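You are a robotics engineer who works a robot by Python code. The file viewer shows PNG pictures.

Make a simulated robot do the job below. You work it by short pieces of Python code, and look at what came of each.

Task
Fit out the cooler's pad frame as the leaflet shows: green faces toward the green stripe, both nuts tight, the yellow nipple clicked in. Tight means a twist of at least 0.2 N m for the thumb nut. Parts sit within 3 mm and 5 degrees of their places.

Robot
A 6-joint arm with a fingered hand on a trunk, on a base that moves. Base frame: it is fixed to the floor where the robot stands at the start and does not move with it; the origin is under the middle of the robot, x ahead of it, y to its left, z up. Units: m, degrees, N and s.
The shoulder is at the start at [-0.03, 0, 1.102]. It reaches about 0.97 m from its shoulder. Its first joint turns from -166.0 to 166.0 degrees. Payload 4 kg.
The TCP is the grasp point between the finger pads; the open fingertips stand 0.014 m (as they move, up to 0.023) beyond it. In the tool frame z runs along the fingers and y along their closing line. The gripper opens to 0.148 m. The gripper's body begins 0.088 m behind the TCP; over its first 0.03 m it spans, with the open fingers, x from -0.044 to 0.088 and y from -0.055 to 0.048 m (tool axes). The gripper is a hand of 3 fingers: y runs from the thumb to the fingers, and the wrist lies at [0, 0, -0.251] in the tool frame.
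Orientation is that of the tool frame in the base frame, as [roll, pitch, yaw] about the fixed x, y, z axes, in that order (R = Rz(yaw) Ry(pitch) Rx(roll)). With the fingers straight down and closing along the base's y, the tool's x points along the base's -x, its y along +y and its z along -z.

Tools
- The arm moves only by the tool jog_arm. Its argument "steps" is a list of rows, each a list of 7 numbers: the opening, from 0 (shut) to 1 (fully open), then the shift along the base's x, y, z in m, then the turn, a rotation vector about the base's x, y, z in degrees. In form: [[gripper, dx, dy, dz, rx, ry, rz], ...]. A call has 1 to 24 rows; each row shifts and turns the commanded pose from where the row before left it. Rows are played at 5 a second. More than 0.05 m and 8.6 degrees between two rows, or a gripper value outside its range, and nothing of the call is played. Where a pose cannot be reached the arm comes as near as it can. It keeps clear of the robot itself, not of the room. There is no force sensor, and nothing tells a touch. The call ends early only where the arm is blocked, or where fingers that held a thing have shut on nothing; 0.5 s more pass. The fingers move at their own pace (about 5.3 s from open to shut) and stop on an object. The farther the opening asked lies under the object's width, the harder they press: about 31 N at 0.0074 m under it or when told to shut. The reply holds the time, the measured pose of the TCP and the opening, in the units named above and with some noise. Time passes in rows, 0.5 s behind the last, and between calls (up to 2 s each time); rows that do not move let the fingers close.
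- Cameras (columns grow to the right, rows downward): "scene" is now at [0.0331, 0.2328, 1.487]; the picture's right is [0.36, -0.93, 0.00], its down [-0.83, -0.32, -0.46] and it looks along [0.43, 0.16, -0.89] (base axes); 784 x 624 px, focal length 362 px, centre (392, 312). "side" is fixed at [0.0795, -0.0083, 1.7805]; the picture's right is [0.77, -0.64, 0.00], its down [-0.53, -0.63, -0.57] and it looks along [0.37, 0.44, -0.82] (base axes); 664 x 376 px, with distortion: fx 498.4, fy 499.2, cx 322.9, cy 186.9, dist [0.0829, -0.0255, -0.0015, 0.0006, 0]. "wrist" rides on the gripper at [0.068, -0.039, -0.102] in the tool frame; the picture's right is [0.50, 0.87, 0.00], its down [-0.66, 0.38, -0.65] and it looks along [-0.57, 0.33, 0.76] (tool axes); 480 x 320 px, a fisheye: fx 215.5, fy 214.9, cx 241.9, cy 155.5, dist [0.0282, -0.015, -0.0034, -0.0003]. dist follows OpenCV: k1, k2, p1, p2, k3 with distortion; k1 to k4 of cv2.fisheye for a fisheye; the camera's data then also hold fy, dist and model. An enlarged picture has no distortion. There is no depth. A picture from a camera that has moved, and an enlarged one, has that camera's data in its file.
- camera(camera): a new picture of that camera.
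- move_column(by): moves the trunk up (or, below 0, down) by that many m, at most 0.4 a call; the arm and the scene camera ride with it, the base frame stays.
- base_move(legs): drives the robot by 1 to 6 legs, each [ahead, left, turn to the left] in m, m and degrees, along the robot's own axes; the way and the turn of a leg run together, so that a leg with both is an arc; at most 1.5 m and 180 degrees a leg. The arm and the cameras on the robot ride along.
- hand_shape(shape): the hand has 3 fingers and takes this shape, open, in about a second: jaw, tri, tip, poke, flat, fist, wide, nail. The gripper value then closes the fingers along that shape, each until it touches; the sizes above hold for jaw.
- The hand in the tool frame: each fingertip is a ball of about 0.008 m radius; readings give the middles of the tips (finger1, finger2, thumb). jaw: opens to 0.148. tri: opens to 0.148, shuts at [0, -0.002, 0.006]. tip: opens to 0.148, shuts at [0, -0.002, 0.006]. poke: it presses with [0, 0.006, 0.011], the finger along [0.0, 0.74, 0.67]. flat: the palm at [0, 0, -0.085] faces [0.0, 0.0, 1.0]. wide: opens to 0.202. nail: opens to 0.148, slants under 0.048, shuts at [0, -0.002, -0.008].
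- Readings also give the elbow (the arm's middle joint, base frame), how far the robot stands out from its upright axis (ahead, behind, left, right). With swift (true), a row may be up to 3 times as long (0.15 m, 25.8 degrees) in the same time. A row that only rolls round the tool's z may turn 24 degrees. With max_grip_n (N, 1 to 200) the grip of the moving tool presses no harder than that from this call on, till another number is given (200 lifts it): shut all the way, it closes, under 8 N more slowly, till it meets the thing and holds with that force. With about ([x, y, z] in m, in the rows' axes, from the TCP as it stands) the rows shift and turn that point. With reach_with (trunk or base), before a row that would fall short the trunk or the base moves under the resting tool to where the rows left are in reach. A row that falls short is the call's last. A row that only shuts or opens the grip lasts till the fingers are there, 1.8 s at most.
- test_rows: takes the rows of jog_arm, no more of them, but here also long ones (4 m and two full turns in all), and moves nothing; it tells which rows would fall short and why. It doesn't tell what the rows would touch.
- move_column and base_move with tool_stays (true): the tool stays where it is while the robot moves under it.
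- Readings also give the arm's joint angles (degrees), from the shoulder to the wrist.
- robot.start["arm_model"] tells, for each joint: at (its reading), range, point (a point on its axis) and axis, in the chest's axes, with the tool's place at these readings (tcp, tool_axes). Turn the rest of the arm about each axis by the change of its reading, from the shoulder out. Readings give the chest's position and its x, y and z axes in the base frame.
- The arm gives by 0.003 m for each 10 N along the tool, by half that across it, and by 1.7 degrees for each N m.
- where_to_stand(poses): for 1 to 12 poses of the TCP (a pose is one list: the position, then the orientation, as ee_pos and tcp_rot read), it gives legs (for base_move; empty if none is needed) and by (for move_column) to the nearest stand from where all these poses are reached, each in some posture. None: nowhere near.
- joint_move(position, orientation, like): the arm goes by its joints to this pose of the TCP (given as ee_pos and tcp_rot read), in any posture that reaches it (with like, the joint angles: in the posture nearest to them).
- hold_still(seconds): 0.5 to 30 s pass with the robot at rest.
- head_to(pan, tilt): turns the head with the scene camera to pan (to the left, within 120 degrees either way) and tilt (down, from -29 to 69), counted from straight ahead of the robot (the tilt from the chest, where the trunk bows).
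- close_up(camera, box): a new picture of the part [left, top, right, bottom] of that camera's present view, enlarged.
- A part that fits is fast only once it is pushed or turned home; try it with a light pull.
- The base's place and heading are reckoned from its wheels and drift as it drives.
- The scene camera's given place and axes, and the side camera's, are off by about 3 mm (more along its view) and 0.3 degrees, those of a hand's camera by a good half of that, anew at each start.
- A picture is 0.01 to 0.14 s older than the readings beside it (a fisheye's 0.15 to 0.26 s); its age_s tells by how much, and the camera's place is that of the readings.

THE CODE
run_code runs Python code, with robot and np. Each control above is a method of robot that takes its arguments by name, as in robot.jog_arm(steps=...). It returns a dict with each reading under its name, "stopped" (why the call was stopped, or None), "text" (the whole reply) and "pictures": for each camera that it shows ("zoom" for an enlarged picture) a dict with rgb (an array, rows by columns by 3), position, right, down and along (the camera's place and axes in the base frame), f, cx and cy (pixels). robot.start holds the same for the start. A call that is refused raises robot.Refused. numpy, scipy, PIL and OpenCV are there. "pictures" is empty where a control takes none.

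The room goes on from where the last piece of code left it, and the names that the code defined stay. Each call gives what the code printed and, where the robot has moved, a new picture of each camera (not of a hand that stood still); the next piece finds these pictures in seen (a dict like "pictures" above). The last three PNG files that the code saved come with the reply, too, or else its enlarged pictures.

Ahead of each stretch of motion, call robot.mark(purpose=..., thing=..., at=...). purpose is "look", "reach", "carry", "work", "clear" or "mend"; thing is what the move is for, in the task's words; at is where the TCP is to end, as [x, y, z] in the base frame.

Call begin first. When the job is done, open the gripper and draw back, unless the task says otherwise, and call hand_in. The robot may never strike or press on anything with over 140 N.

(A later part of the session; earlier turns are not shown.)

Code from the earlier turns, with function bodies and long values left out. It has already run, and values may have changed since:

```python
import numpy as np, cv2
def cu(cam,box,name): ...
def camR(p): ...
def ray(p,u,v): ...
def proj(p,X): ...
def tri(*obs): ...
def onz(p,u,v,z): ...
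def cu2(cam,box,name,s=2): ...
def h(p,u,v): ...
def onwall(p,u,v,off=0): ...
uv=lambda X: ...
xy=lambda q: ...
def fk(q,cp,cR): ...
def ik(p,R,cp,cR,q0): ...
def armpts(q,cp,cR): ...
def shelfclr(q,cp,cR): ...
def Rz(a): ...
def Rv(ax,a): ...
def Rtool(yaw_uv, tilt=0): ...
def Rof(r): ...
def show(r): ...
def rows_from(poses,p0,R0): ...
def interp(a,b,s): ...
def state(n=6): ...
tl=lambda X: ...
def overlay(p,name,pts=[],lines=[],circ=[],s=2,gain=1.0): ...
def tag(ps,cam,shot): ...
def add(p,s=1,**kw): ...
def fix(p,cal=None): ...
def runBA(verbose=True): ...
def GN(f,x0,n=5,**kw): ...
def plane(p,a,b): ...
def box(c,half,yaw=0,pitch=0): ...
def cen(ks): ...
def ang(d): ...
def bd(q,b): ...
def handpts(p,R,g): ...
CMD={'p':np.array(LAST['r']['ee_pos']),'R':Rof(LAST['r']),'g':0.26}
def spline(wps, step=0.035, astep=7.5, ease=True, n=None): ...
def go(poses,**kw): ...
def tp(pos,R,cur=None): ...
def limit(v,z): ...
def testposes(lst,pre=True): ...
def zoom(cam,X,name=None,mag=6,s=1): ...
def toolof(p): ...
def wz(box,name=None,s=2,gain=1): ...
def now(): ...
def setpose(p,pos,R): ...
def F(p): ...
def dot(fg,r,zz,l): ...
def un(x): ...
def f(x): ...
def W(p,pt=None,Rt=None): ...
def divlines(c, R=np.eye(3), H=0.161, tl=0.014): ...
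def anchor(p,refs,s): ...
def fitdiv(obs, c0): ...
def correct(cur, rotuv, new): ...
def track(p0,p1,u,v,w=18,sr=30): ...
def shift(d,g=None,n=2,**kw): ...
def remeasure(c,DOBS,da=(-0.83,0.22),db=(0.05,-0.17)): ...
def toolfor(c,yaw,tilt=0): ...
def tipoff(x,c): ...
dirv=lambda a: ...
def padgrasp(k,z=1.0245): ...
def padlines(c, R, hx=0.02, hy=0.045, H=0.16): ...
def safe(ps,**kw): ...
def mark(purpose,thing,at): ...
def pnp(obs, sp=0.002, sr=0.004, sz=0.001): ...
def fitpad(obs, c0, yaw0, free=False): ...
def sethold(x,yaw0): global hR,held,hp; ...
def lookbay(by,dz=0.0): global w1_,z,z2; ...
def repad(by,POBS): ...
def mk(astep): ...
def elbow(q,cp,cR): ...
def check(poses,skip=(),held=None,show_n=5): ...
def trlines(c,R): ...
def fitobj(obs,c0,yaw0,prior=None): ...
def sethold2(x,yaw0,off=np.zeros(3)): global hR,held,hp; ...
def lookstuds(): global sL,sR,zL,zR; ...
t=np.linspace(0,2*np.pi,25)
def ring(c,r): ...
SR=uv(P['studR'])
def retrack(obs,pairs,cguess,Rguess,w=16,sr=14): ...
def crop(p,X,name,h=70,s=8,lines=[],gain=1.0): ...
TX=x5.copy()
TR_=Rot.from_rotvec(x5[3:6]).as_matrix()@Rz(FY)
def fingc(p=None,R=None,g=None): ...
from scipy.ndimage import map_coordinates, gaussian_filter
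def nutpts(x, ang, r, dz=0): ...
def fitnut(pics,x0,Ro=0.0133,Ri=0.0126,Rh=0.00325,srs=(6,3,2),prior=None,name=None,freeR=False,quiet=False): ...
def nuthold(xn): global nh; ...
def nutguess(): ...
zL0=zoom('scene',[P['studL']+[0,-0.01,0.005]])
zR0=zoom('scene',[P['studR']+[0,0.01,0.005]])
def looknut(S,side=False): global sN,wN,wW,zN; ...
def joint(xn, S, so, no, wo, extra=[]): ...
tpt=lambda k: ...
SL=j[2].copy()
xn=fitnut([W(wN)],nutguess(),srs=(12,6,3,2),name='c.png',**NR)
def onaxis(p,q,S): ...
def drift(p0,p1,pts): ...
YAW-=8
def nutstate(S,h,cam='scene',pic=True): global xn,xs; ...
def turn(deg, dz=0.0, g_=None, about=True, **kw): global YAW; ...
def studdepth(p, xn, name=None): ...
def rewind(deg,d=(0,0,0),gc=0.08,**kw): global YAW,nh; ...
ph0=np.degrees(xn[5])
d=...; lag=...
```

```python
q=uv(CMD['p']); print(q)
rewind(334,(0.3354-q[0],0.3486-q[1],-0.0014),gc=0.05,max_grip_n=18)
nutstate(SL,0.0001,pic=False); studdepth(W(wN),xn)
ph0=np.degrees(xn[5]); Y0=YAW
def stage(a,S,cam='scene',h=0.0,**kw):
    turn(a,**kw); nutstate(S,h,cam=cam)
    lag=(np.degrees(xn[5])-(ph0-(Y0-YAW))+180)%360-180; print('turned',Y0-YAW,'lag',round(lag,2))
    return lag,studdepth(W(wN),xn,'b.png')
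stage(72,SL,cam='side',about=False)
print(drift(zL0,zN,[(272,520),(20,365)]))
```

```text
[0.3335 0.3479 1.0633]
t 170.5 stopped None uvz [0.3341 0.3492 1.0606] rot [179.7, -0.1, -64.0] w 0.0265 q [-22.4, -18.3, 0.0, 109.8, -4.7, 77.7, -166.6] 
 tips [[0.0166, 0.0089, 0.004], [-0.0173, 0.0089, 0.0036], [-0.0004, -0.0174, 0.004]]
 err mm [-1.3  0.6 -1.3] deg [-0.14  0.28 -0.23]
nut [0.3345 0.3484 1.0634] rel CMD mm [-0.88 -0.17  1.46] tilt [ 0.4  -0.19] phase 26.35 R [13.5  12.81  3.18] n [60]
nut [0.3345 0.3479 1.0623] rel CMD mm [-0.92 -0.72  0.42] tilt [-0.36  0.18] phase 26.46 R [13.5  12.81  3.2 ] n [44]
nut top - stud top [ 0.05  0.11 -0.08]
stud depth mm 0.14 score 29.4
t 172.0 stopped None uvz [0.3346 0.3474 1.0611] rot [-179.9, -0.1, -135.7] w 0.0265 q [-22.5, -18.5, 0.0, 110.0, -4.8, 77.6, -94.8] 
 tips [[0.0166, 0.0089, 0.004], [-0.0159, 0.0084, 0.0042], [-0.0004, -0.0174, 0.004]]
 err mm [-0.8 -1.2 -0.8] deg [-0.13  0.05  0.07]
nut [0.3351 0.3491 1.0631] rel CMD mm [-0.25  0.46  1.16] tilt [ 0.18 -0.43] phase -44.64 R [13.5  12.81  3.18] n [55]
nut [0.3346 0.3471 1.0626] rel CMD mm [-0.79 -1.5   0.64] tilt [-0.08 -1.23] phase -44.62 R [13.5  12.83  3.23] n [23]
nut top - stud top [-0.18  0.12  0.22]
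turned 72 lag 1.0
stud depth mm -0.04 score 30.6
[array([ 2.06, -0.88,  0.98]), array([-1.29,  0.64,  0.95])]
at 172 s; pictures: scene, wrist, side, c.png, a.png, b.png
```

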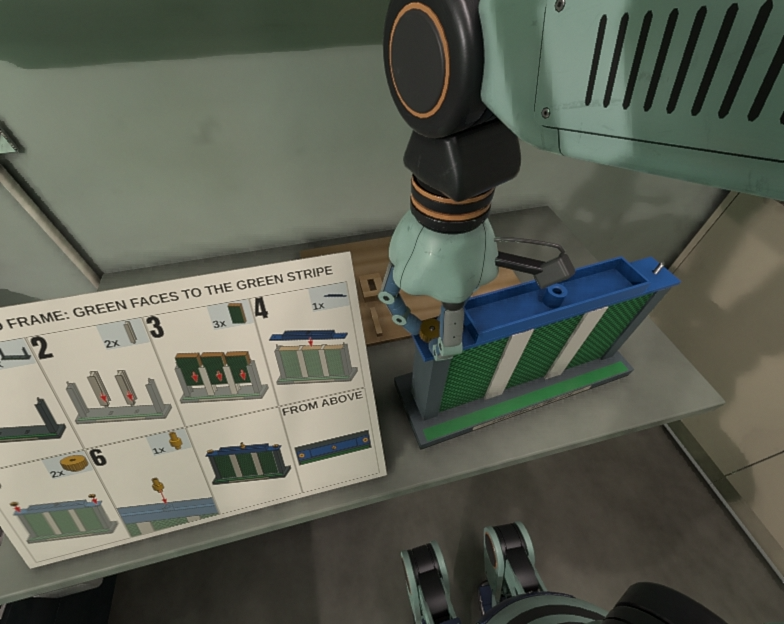

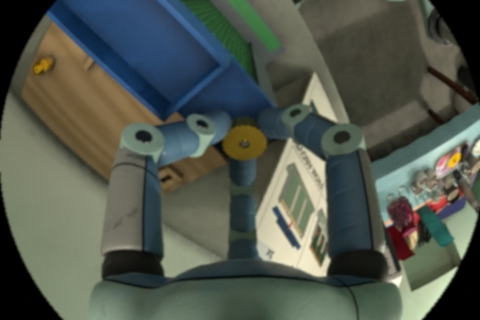

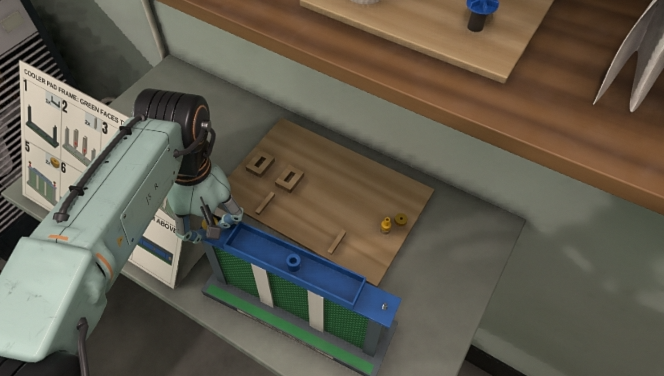

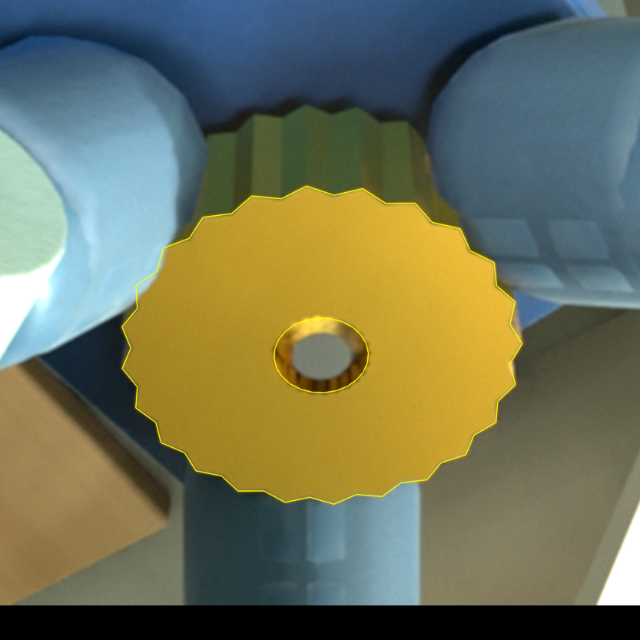

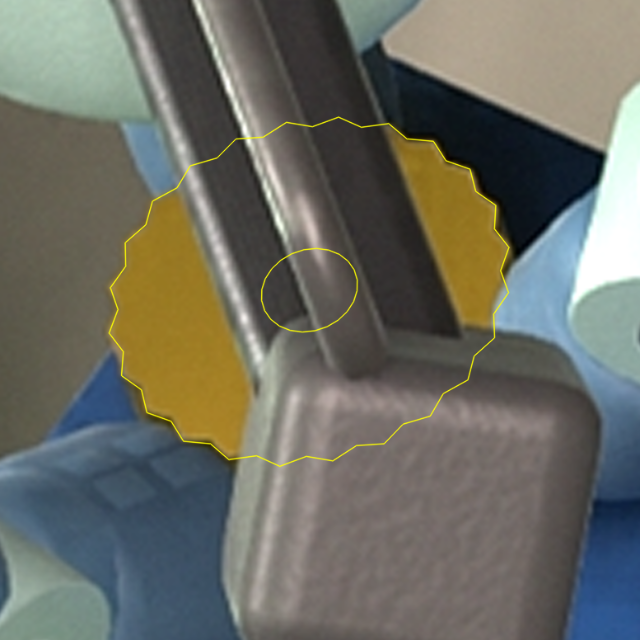

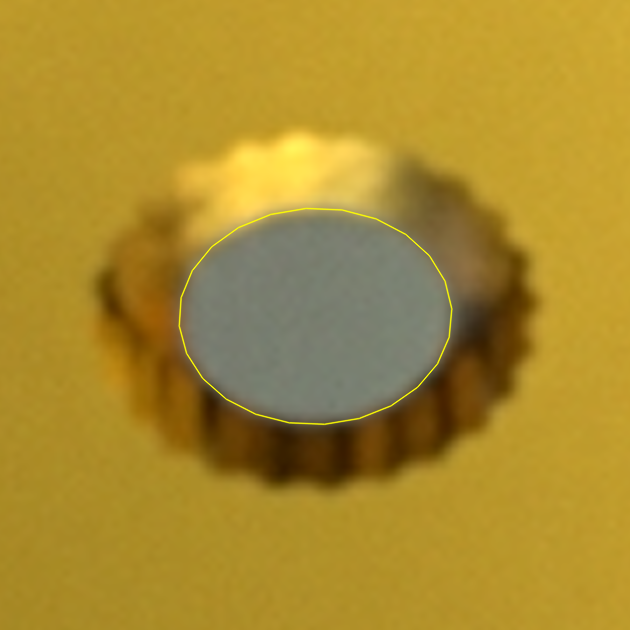

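```python
stage(64,SL,cam='scene',about=False)
print(drift(zL0,zN,[(272,520),(20,365)]))
```

```text
t 173.5 stopped None uvz [0.3343 0.3477 1.061 ] rot [-179.8, 0.1, 159.9] w 0.0264 q [-22.6, -18.4, 0.0, 109.9, -4.8, 77.7, -30.2] 
 tips [[0.0157, 0.0082, 0.0039], [-0.016, 0.0088, 0.0035], [-0.0004, -0.0174, 0.004]]
 err mm [-1.1 -0.9 -0.9] deg [-0.22  0.04 -0.33]
nut [0.3357 0.3488 1.0626] rel CMD mm [0.29 0.24 0.63] tilt [-0.2  -0.47] phase -107.9 R [13.5  12.8   3.19] n [51]
nut [0.3352 0.3481 1.0615] rel CMD mm [-0.16 -0.52 -0.42] tilt [ 0.02 -0.13] phase -108.14 R [13.5  12.8   3.23] n [46]
nut top - stud top [ 0.25  0.56 -0.12]
turned 136 lag 1.75
stud depth mm -0.26 score 26.5
[array([-0.51, -1.8 ,  0.99]), array([-2.18,  0.7 ,  0.94])]
at 174 s; pictures: scene, wrist, side, c.png, a.png, b.png
```

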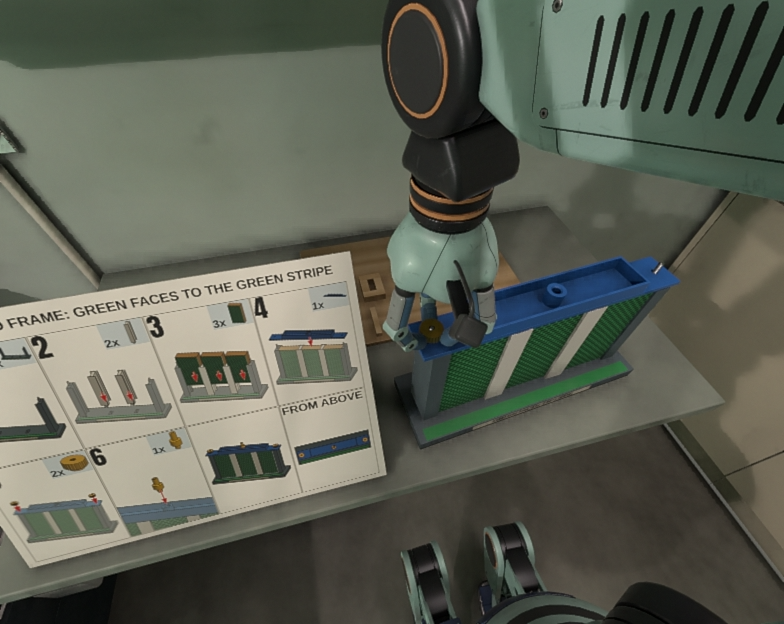

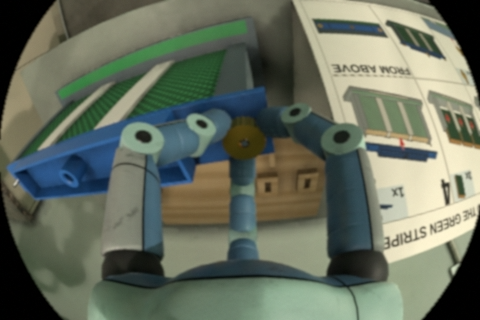

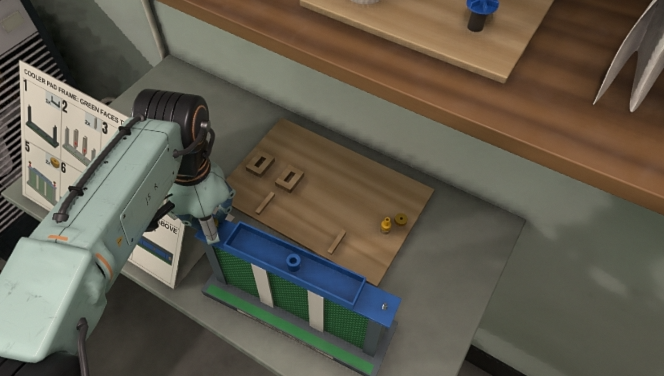

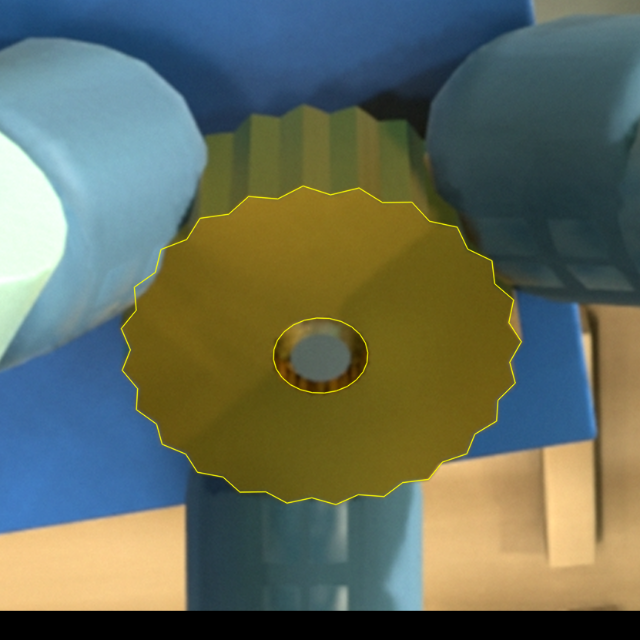

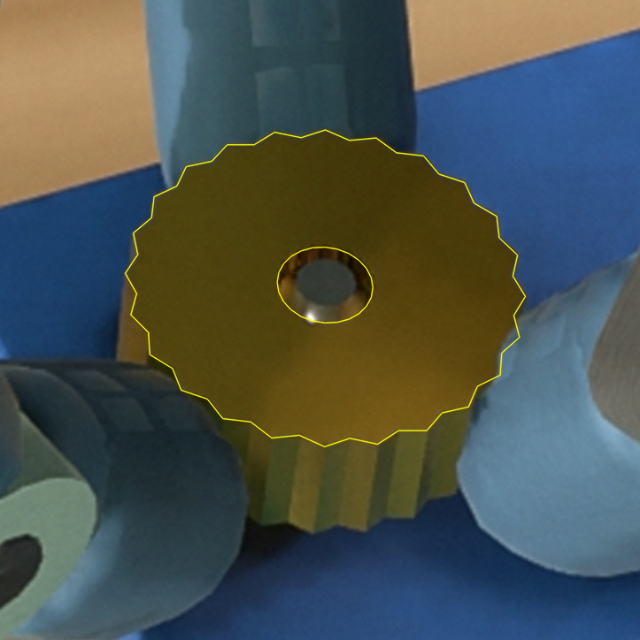

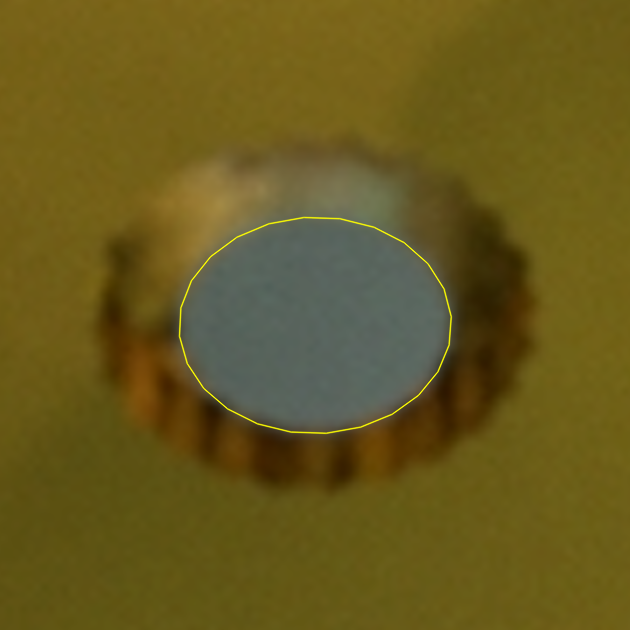

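```python
lag0,d0=1.75,-0.00026
for i in range(3):
    lag,d=stage(66,SL,cam='scene',h=-0.0005,about=False)
    print(drift(zL0,zN,[(272,520),(20,365)]))
    if abs(lag-lag0)>1.5 or d>d0-0.00012: break
    lag0,d0=lag,d
```

```text
t 174.9 stopped None uvz [0.3342 0.3497 1.0608] rot [-179.7, -0.1, 94.0] w 0.0261 q [-22.2, -18.4, 0.0, 109.9, -4.3, 77.7, 35.2] 
 tips [[0.0156, 0.0088, 0.0042], [-0.016, 0.0088, 0.0035], [-0.0001, -0.0182, 0.0057]]
 err mm [-1.2  1.1 -1.1] deg [ 0.17  0.27 -0.23]
nut [0.3355 0.3484 1.0627] rel CMD mm [ 0.06 -0.19  0.74] tilt [-0.21 -0.37] phase -175.04 R [13.5  12.8   3.24] n [42]
nut [0.3348 0.3478 1.0614] rel CMD mm [-0.58 -0.78 -0.51] tilt [ 0.01 -1.14] phase -174.96 R [13.5  12.81  3.22] n [19]
nut top - stud top [ 0.09  0.19 -0.58]
turned 202 lag 0.61
stud depth mm -0.42 score 28.6
[array([ 2.44, -2.66,  0.98]), array([-0.36,  0.02,  0.97])]
t 176.2 stopped None uvz [0.3335 0.3496 1.0606] rot [-180.0, 0.0, 27.9] w 0.0261 q [-22.5, -18.5, 0.0, 110.0, -4.6, 77.5, 101.6] 
 tips [[0.0156, 0.0088, 0.0042], [-0.0161, 0.0092, 0.0049], [0.0001, -0.0166, 0.0047]]
 err mm [-1.9  1.  -1.3] deg [ 0.    0.   -0.33]
nut [0.335  0.348  1.0623] rel CMD mm [-0.41 -0.61  0.37] tilt [-0.5   0.35] phase 119.15 R [13.5  12.8   3.22] n [54]
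nut [0.3347 0.3478 1.0615] rel CMD mm [-0.74 -0.84 -0.38] tilt [-0.48 -0.35] phase 118.87 R [13.5  12.81  3.25] n [44]
nut top - stud top [ 0.03  0.07 -0.6 ]
turned 268 lag 0.8
stud depth mm -0.62 score 26.6
[array([ 5.55, -2.18,  0.97]), array([-1.04,  0.42,  0.94])]
t 177.9 stopped None uvz [0.3347 0.3507 1.0603] rot [-179.9, 0.0, -38.0] w 0.026 q [-22.4, -18.5, 0.0, 110.0, -4.5, 77.4, 167.4] 
 tips [[0.0155, 0.009, 0.0046], [-0.0161, 0.0092, 0.0049], [0.0001, -0.0166, 0.0047]]
 err mm [-0.7  2.1 -1.6] deg [ 0.06 -0.08 -0.23]
nut [0.3348 0.3483 1.0624] rel CMD mm [-0.64 -0.25  0.49] tilt [0.31 0.14] phase 53.5 R [13.5  12.81  3.19] n [68]
nut [0.3326 0.3488 1.0644] rel CMD mm [-2.83  0.23  2.48] tilt [ 0.73 -1.17] phase 53.61 R [13.5  12.84  3.26] n [22]
nut top - stud top [ 0.08  0.18 -0.76]
turned 334 lag 1.15
stud depth mm -0.82 score 35.0
[array([3.53, 3.18, 0.79]), array([-0.81,  0.95,  0.95])]
at 178 s; pictures: scene, wrist, side, c.png, a.png, b.png
```

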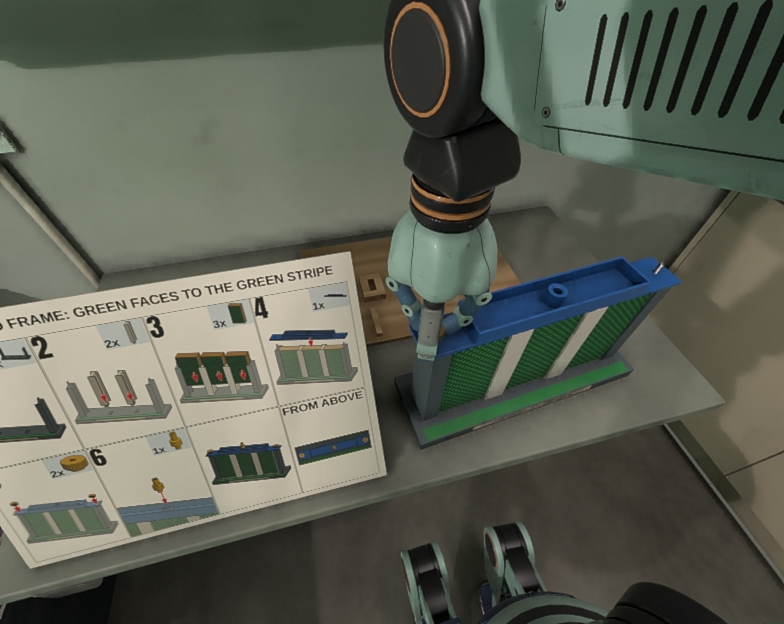

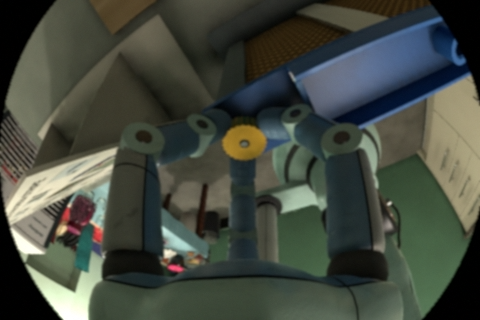

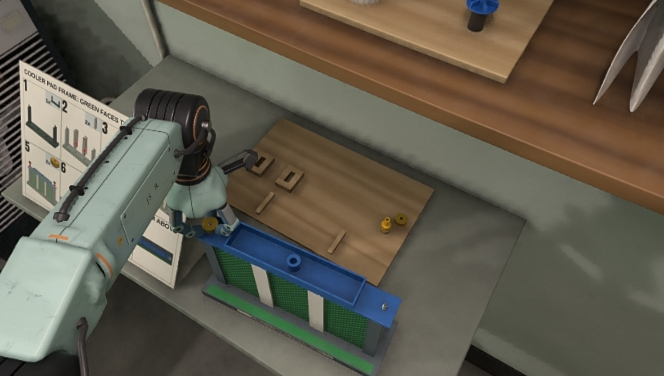

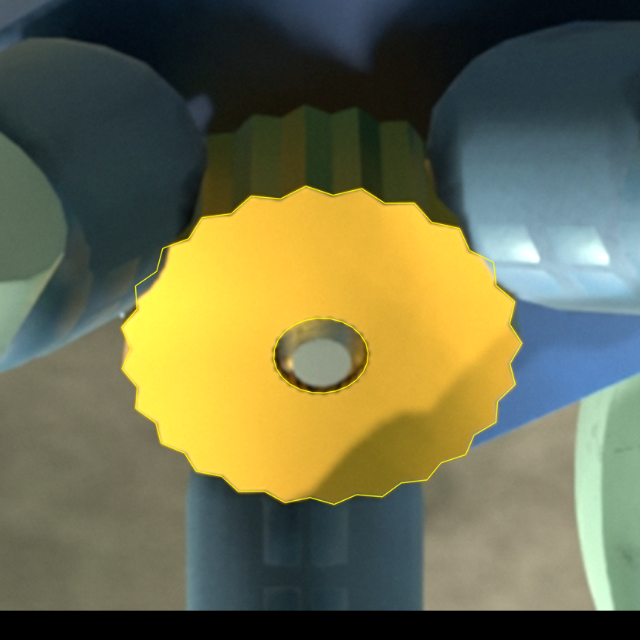

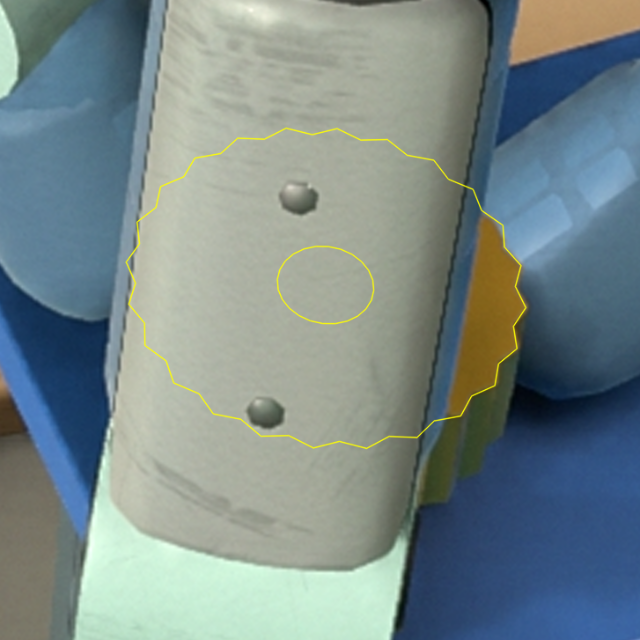

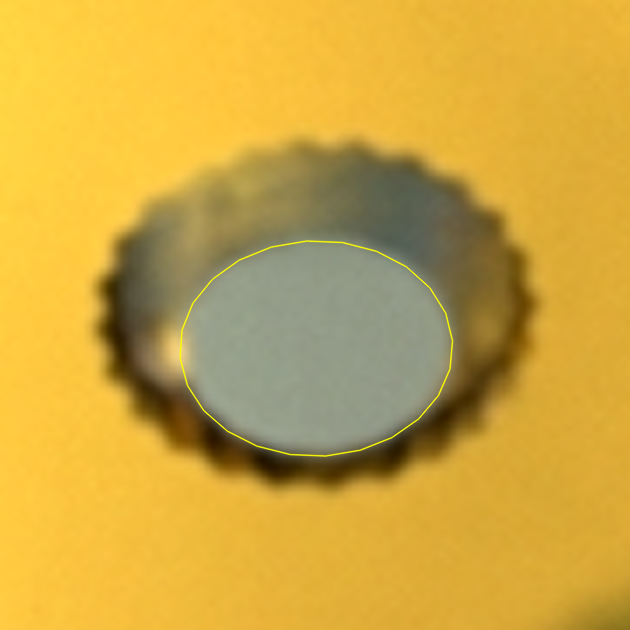

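```python
lookstuds()
L_=trlines(TX[:3],TR_)+[ring(SR,.002)]
overlay(F(zL),'a.png',lines=L_,gain=1.6,s=2); overlay(F(zR),'b.png',lines=L_,gain=1.6,s=1); overlay(F(sR),'c.png',lines=L_,gain=1.5,s=2)
print(drift(zR0,zR,[(421,326),(535,442),(355,287)]))
```

```text
[array([-11.05,  -4.79,   0.11]), array([-4.64, -4.68,  0.18]), array([-4.14, 32.16,  0.32])]
at 178 s; pictures: a.png, b.png, c.png
```

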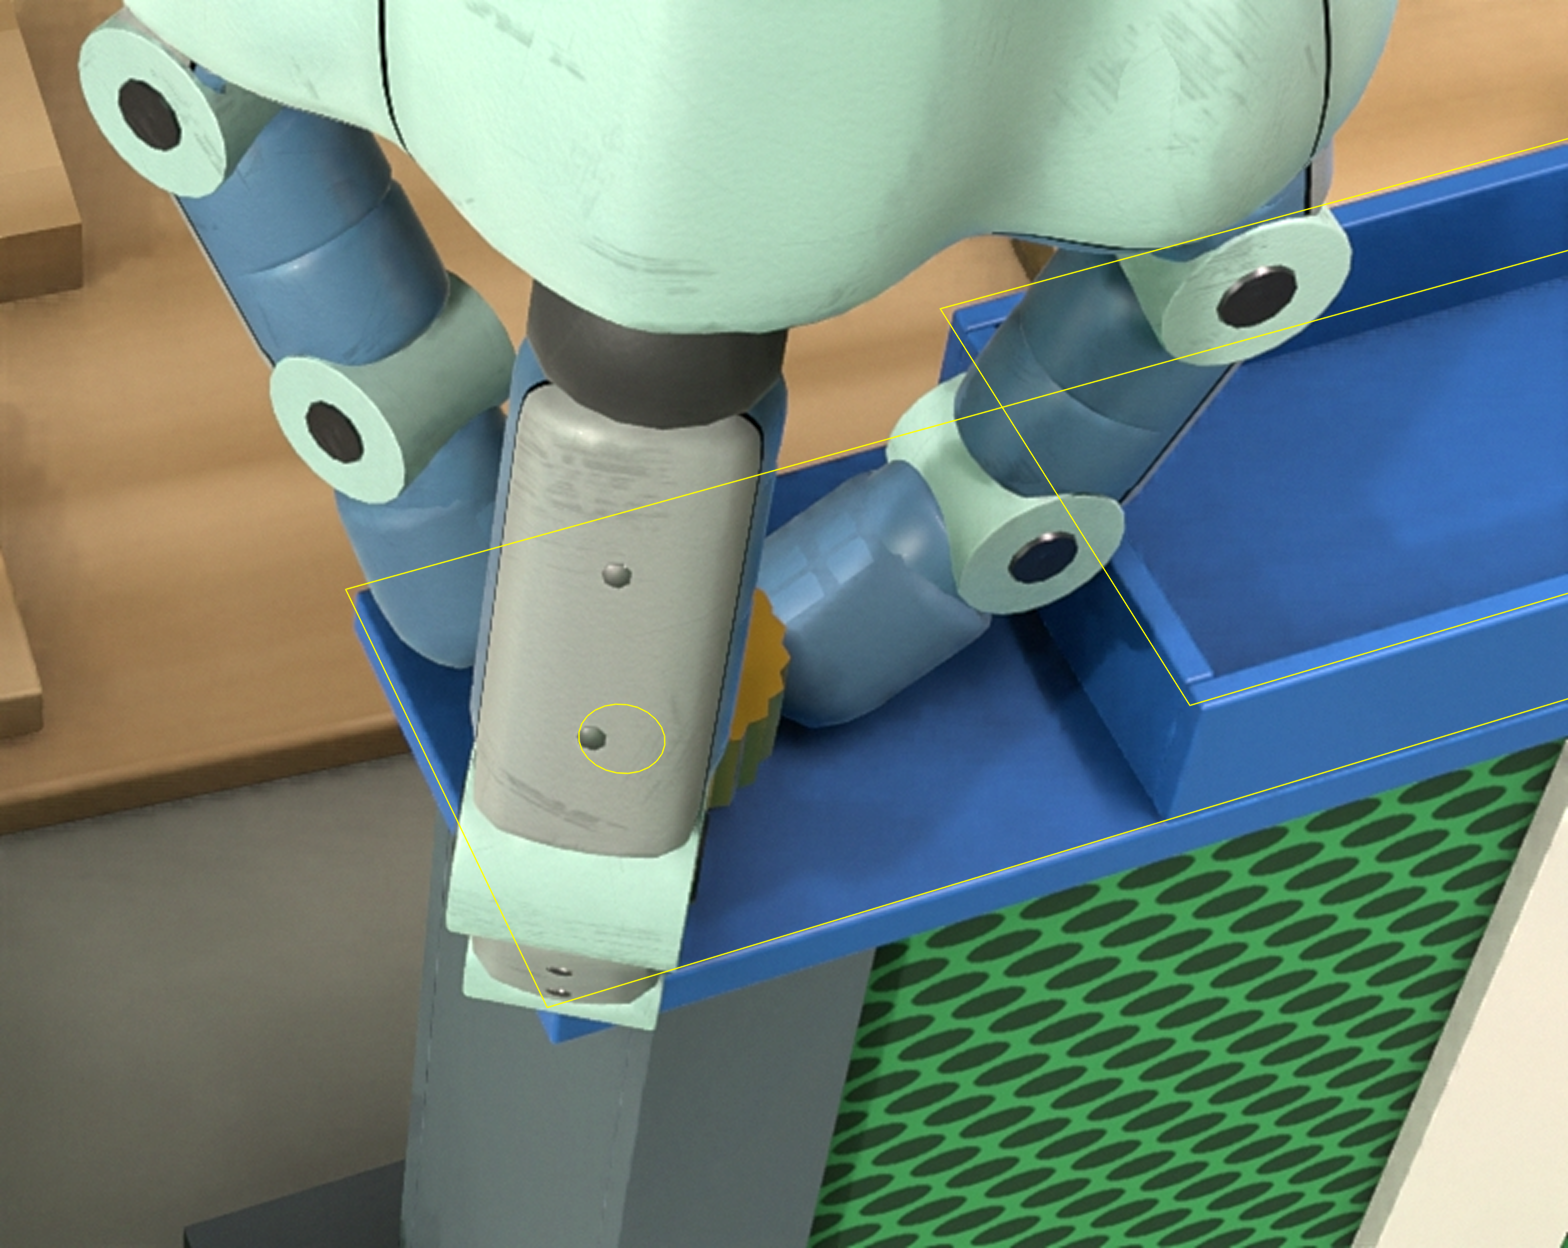

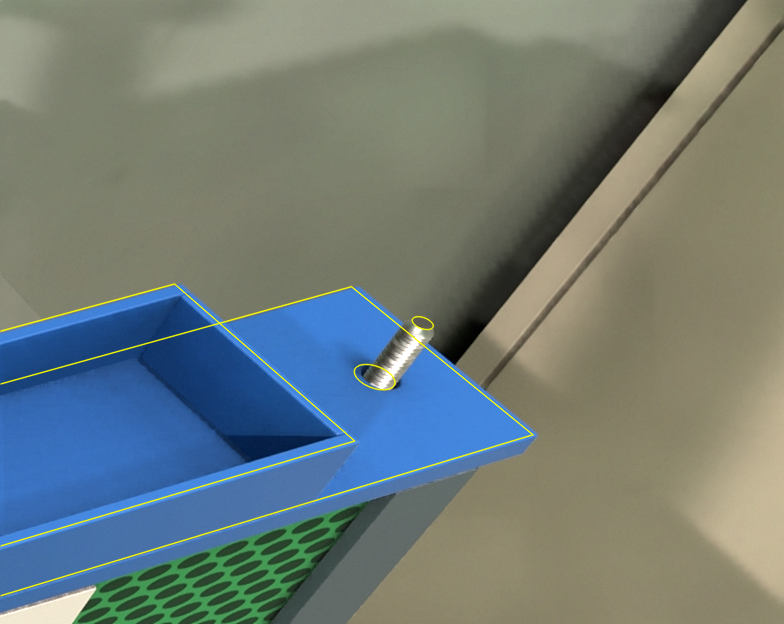

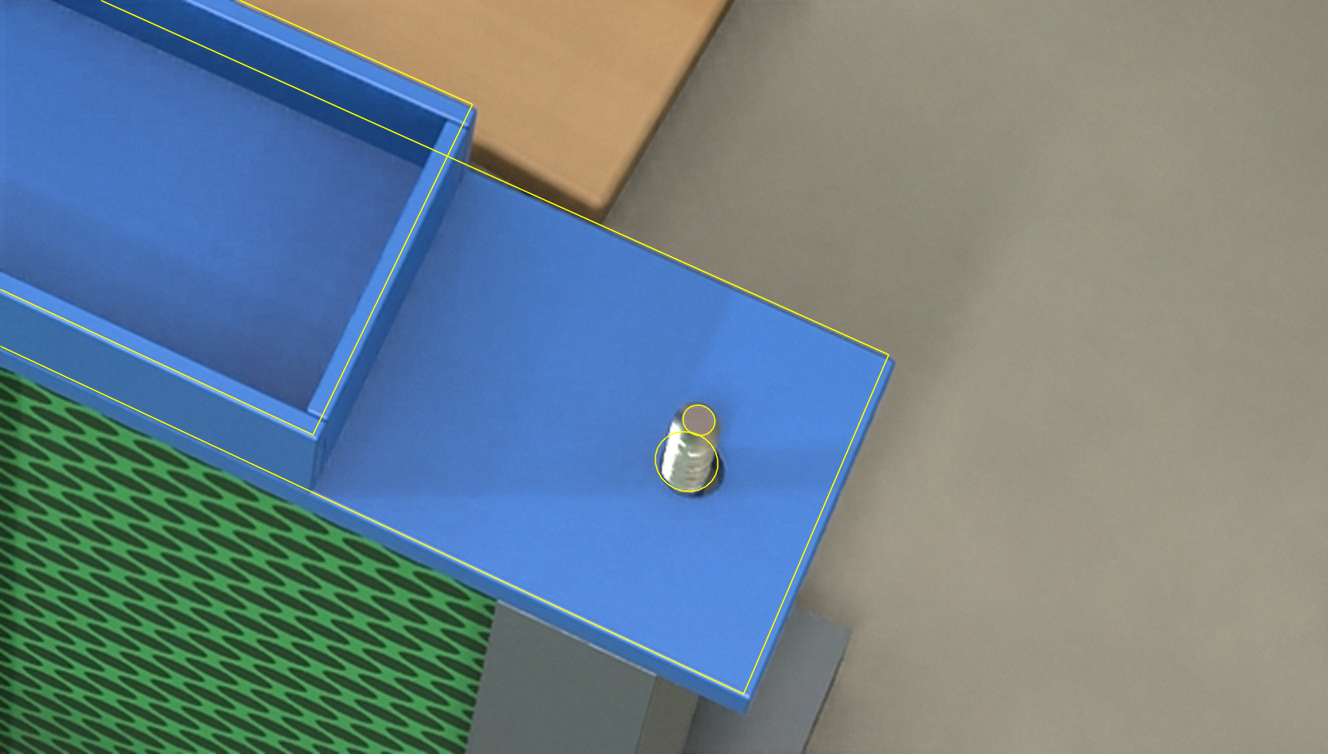

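```python
q=uv(CMD['p']); print(q)
rewind(334,(0,0,0.0002),gc=0.05,max_grip_n=18)
nutstate(SL,-0.0008,pic=False); studdepth(W(wN),xn)
ph0=np.degrees(xn[5]); Y0=YAW
stage(85,SL,cam='scene',h=-0.001,about=False)
print(drift(zL0,zN,[(272,520),(20,365)]))
```

```text
[0.3354 0.3486 1.0619]
t 183.0 stopped None uvz [0.334  0.3508 1.0618] rot [-179.9, 0.1, -64.3] w 0.0279 q [-22.7, -18.5, 0.0, 109.9, -4.6, 77.6, -166.2] 
 tips [[0.0175, 0.0087, 0.0038], [-0.0139, 0.0094, 0.004], [0.0, -0.0179, 0.0031]]
 err mm [-1.4  2.2 -0.3] deg [ 0.11 -0.09 -0.53]
nut [0.3355 0.3474 1.0615] rel CMD mm [ 0.07 -1.16 -0.64] tilt [0.18 0.22] phase 53.76 R [13.5 12.8  3.2] n [57]
nut [0.3346 0.348  1.0613] rel CMD mm [-0.83 -0.62 -0.78] tilt [-0.23  0.17] phase 53.46 R [13.5  12.8   3.27] n [52]
nut top - stud top [ 0.1   0.22 -1.01]
stud depth mm -0.78 score 32.0
t 184.4 stopped None uvz [0.3345 0.3502 1.0612] rot [179.9, 0.0, -149.3] w 0.0277 q [-22.5, -18.5, 0.0, 109.9, -4.7, 77.6, -81.2] 
 tips [[0.0164, 0.009, 0.0042], [-0.0139, 0.0094, 0.004], [0.0, -0.0179, 0.0031]]
 err mm [-0.9  1.6 -0.9] deg [ 0.1   0.02 -0.53]
nut [0.3343 0.3481 1.0615] rel CMD mm [-1.08 -0.47 -0.59] tilt [-0.36 -0.42] phase -28.18 R [13.5  12.8   3.23] n [46]
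nut [0.3351 0.3473 1.0605] rel CMD mm [-0.33 -1.3  -1.64] tilt [-2.46  1.75] phase -31.4 R [13.5  12.81  3.15] n [23]
nut top - stud top [-0.07 -0.15 -0.93]
turned 85 lag 3.07
stud depth mm -1.0 score 28.7
[array([4.63, 3.7 , 0.81]), array([-0.77,  1.12,  0.96])]
at 184 s; pictures: scene, wrist, side, c.png, a.png, b.png
```

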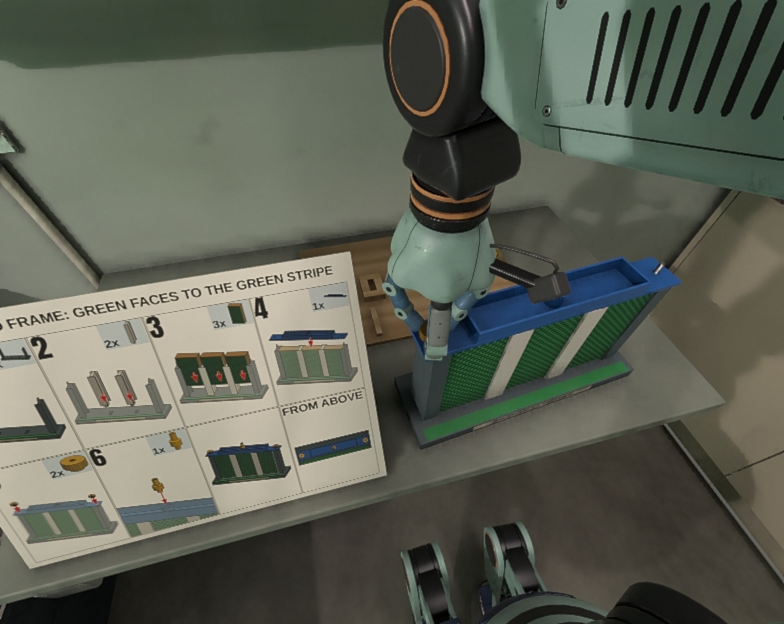

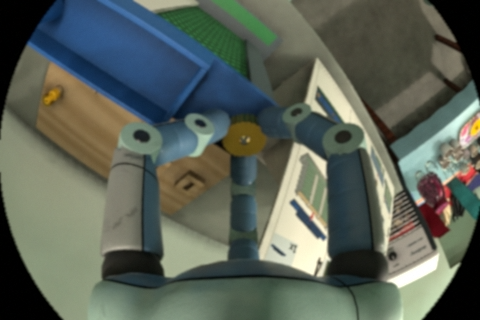

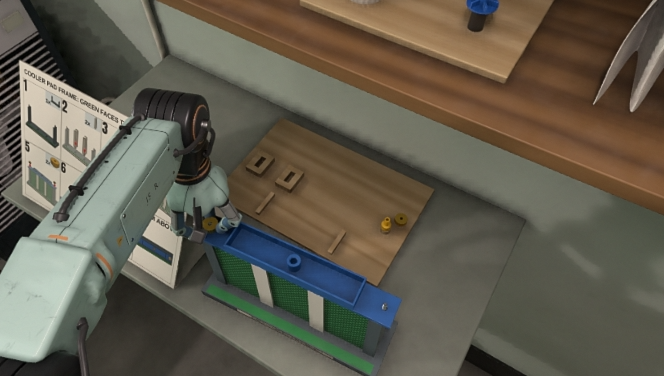

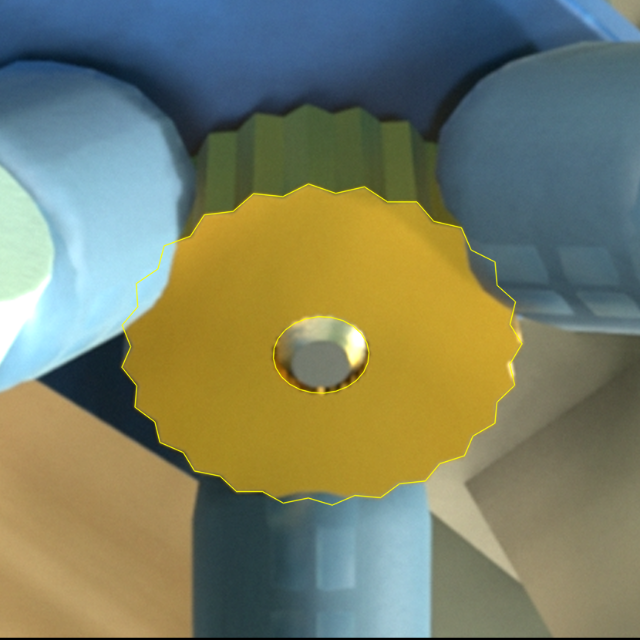

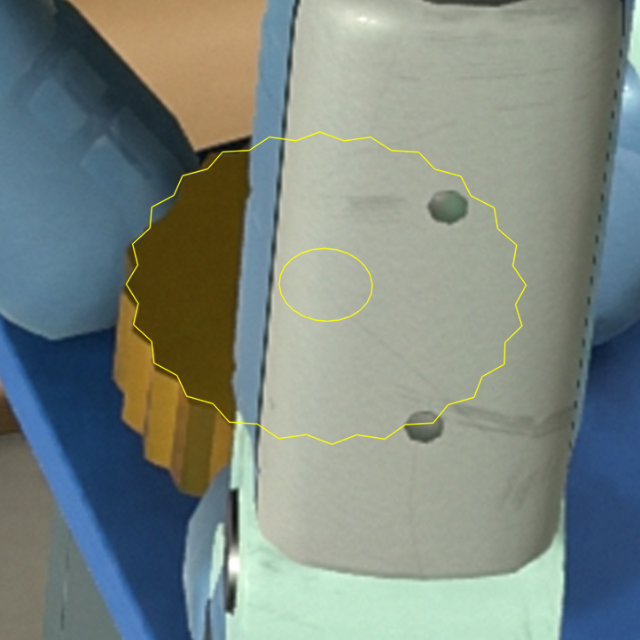

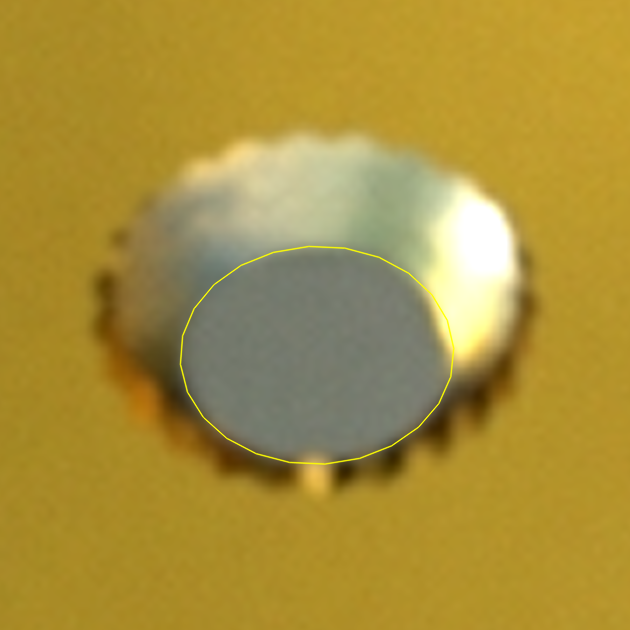

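```python
stage(40,SL,cam='scene',h=-0.001,about=False,dz=-0.0006)
print(drift(zL0,zN,[(272,520),(20,365)]))
```

```text
t 185.7 stopped None uvz [0.334  0.348  1.0617] rot [-179.8, 0.0, 170.9] w 0.0274 q [-22.4, -18.5, 0.0, 109.8, -4.7, 77.7, -41.5] 
 tips [[0.0162, 0.0087, 0.0048], [-0.0139, 0.0094, 0.004], [0.0, -0.0179, 0.0031]]
 err mm [-1.4 -0.6  0.2] deg [-0.18  0.09 -0.33]
nut [0.3347 0.3491 1.0605] rel CMD mm [-0.72  0.5  -1.03] tilt [-0.06 -0.27] phase -69.13 R [13.5  12.8   3.25] n [49]
nut [0.3347 0.3477 1.0606] rel CMD mm [-0.66 -0.89 -0.89] tilt [-0.26 -0.01] phase -69.18 R [13.5  12.79  3.29] n [53]
nut top - stud top [ 0.03  0.06 -1.39]
turned 125 lag 2.11
stud depth mm -1.12 score 26.9
[array([ 5.78, -0.95,  0.98]), array([-0.97,  1.2 ,  0.94])]
at 186 s; pictures: scene, wrist, side, c.png, a.png, b.png
```

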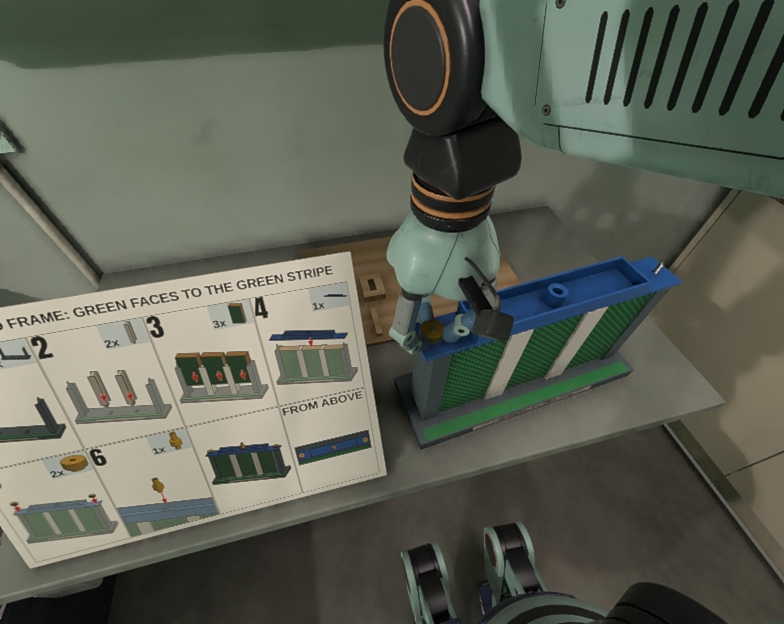

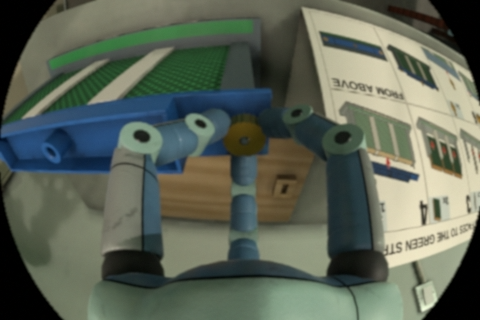

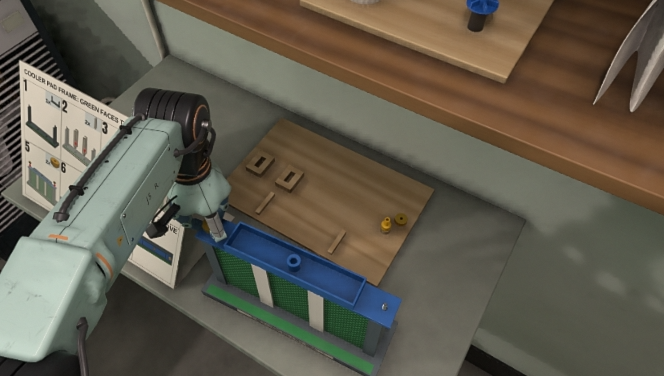

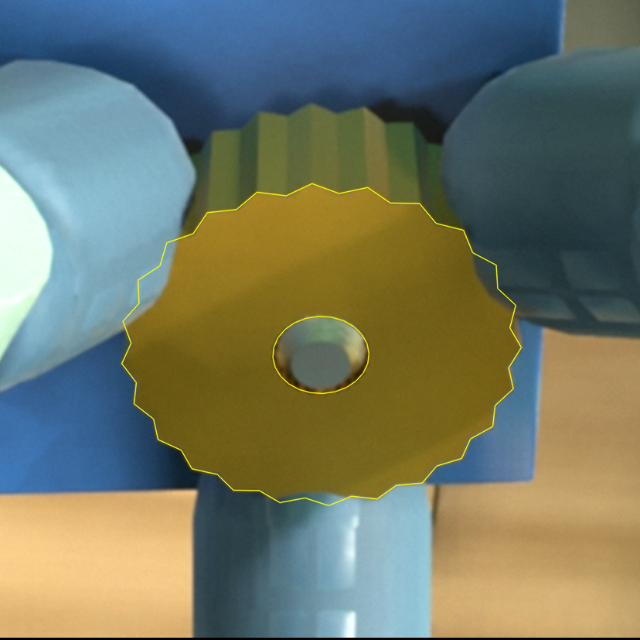

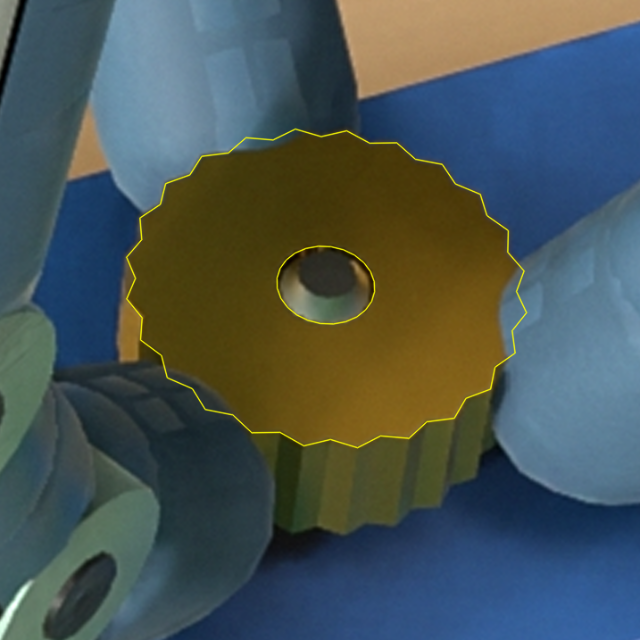

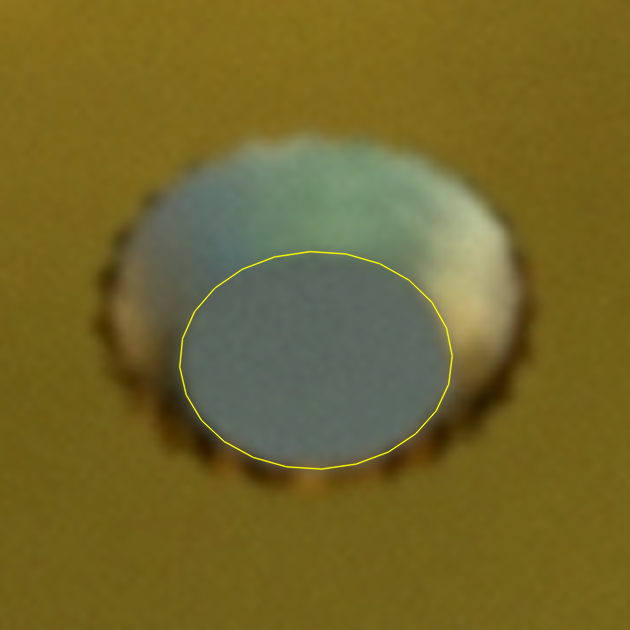

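```python
def studdepth(p,xn,name=None):
    im=gaussian_filter(p['rgb'].astype(float),(0.7,0.7,0)); sc=im[...,2]-0.35*im[...,0]
    dv=uv(p['position'])-xn[:3]; a0=np.arctan2(dv[1],dv[0])+np.pi; a=a0+np.linspace(-0.8,0.8,31)-xn[5]; best=[]
    ds=np.arange(-0.0045,0.0045,0.00002)
    for d in ds:
        qi,qo=proj(p,nutpts(xn,a,0.0019,-d)),proj(p,nutpts(xn,a,0.00215,-d))
        best.append((map_coordinates(sc,[qi[:,1]-.5,qi[:,0]-.5],order=1)-map_coordinates(sc,[qo[:,1]-.5,qo[:,0]-.5],order=1)).mean())
    d=ds[np.argmax(best)]; print('stud depth mm',round(d*1000,2),'score',round(max(best),1))
    if name: crop(p,xy(xn[:3]),name,h=45,s=7,lines=[nutpts(xn,t,0.00202,-d)],gain=1.6)
    return d
lag0,d0=2.11,-0.00112
for a in (104,105):
    lag,d=stage(a,SL,cam='side',h=-0.0012,about=False)
    print(drift(zL0,zN,[(272,520),(20,365)]))
    if abs(lag-lag0)>1.5 or d>d0-0.00022: break
    lag0,d0=lag,d
```

```text
t 187.3 stopped None uvz [0.3339 0.3497 1.0615] rot [-180.0, 0.2, 67.0] w 0.0277 q [-22.5, -18.5, 0.0, 109.8, -4.8, 77.7, 62.5] 
 tips [[0.0134, 0.0096, 0.0036], [-0.0134, 0.012, 0.0038], [0.0004, -0.0191, 0.0045]]
 err mm [-1.5  1.1 -0. ] deg [-0.15  0.13 -0.23]
nut [0.3357 0.3485 1.0606] rel CMD mm [ 0.26 -0.09 -0.92] tilt [-0.55 -0.02] phase -173.04 R [13.5  12.8   3.22] n [52]
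nut [0.335  0.3476 1.0603] rel CMD mm [-0.43 -0.98 -1.21] tilt [0.74 0.63] phase -171.78 R [13.5  12.8   3.24] n [44]
nut top - stud top [-0.17  0.12 -1.06]
turned 229 lag 2.2
stud depth mm -1.28 score 34.9
[array([9.08, 0.25, 0.85]), array([0.84, 0.5 , 0.96])]
at 187 s; pictures: scene, wrist, side, c.png, a.png, b.png
```

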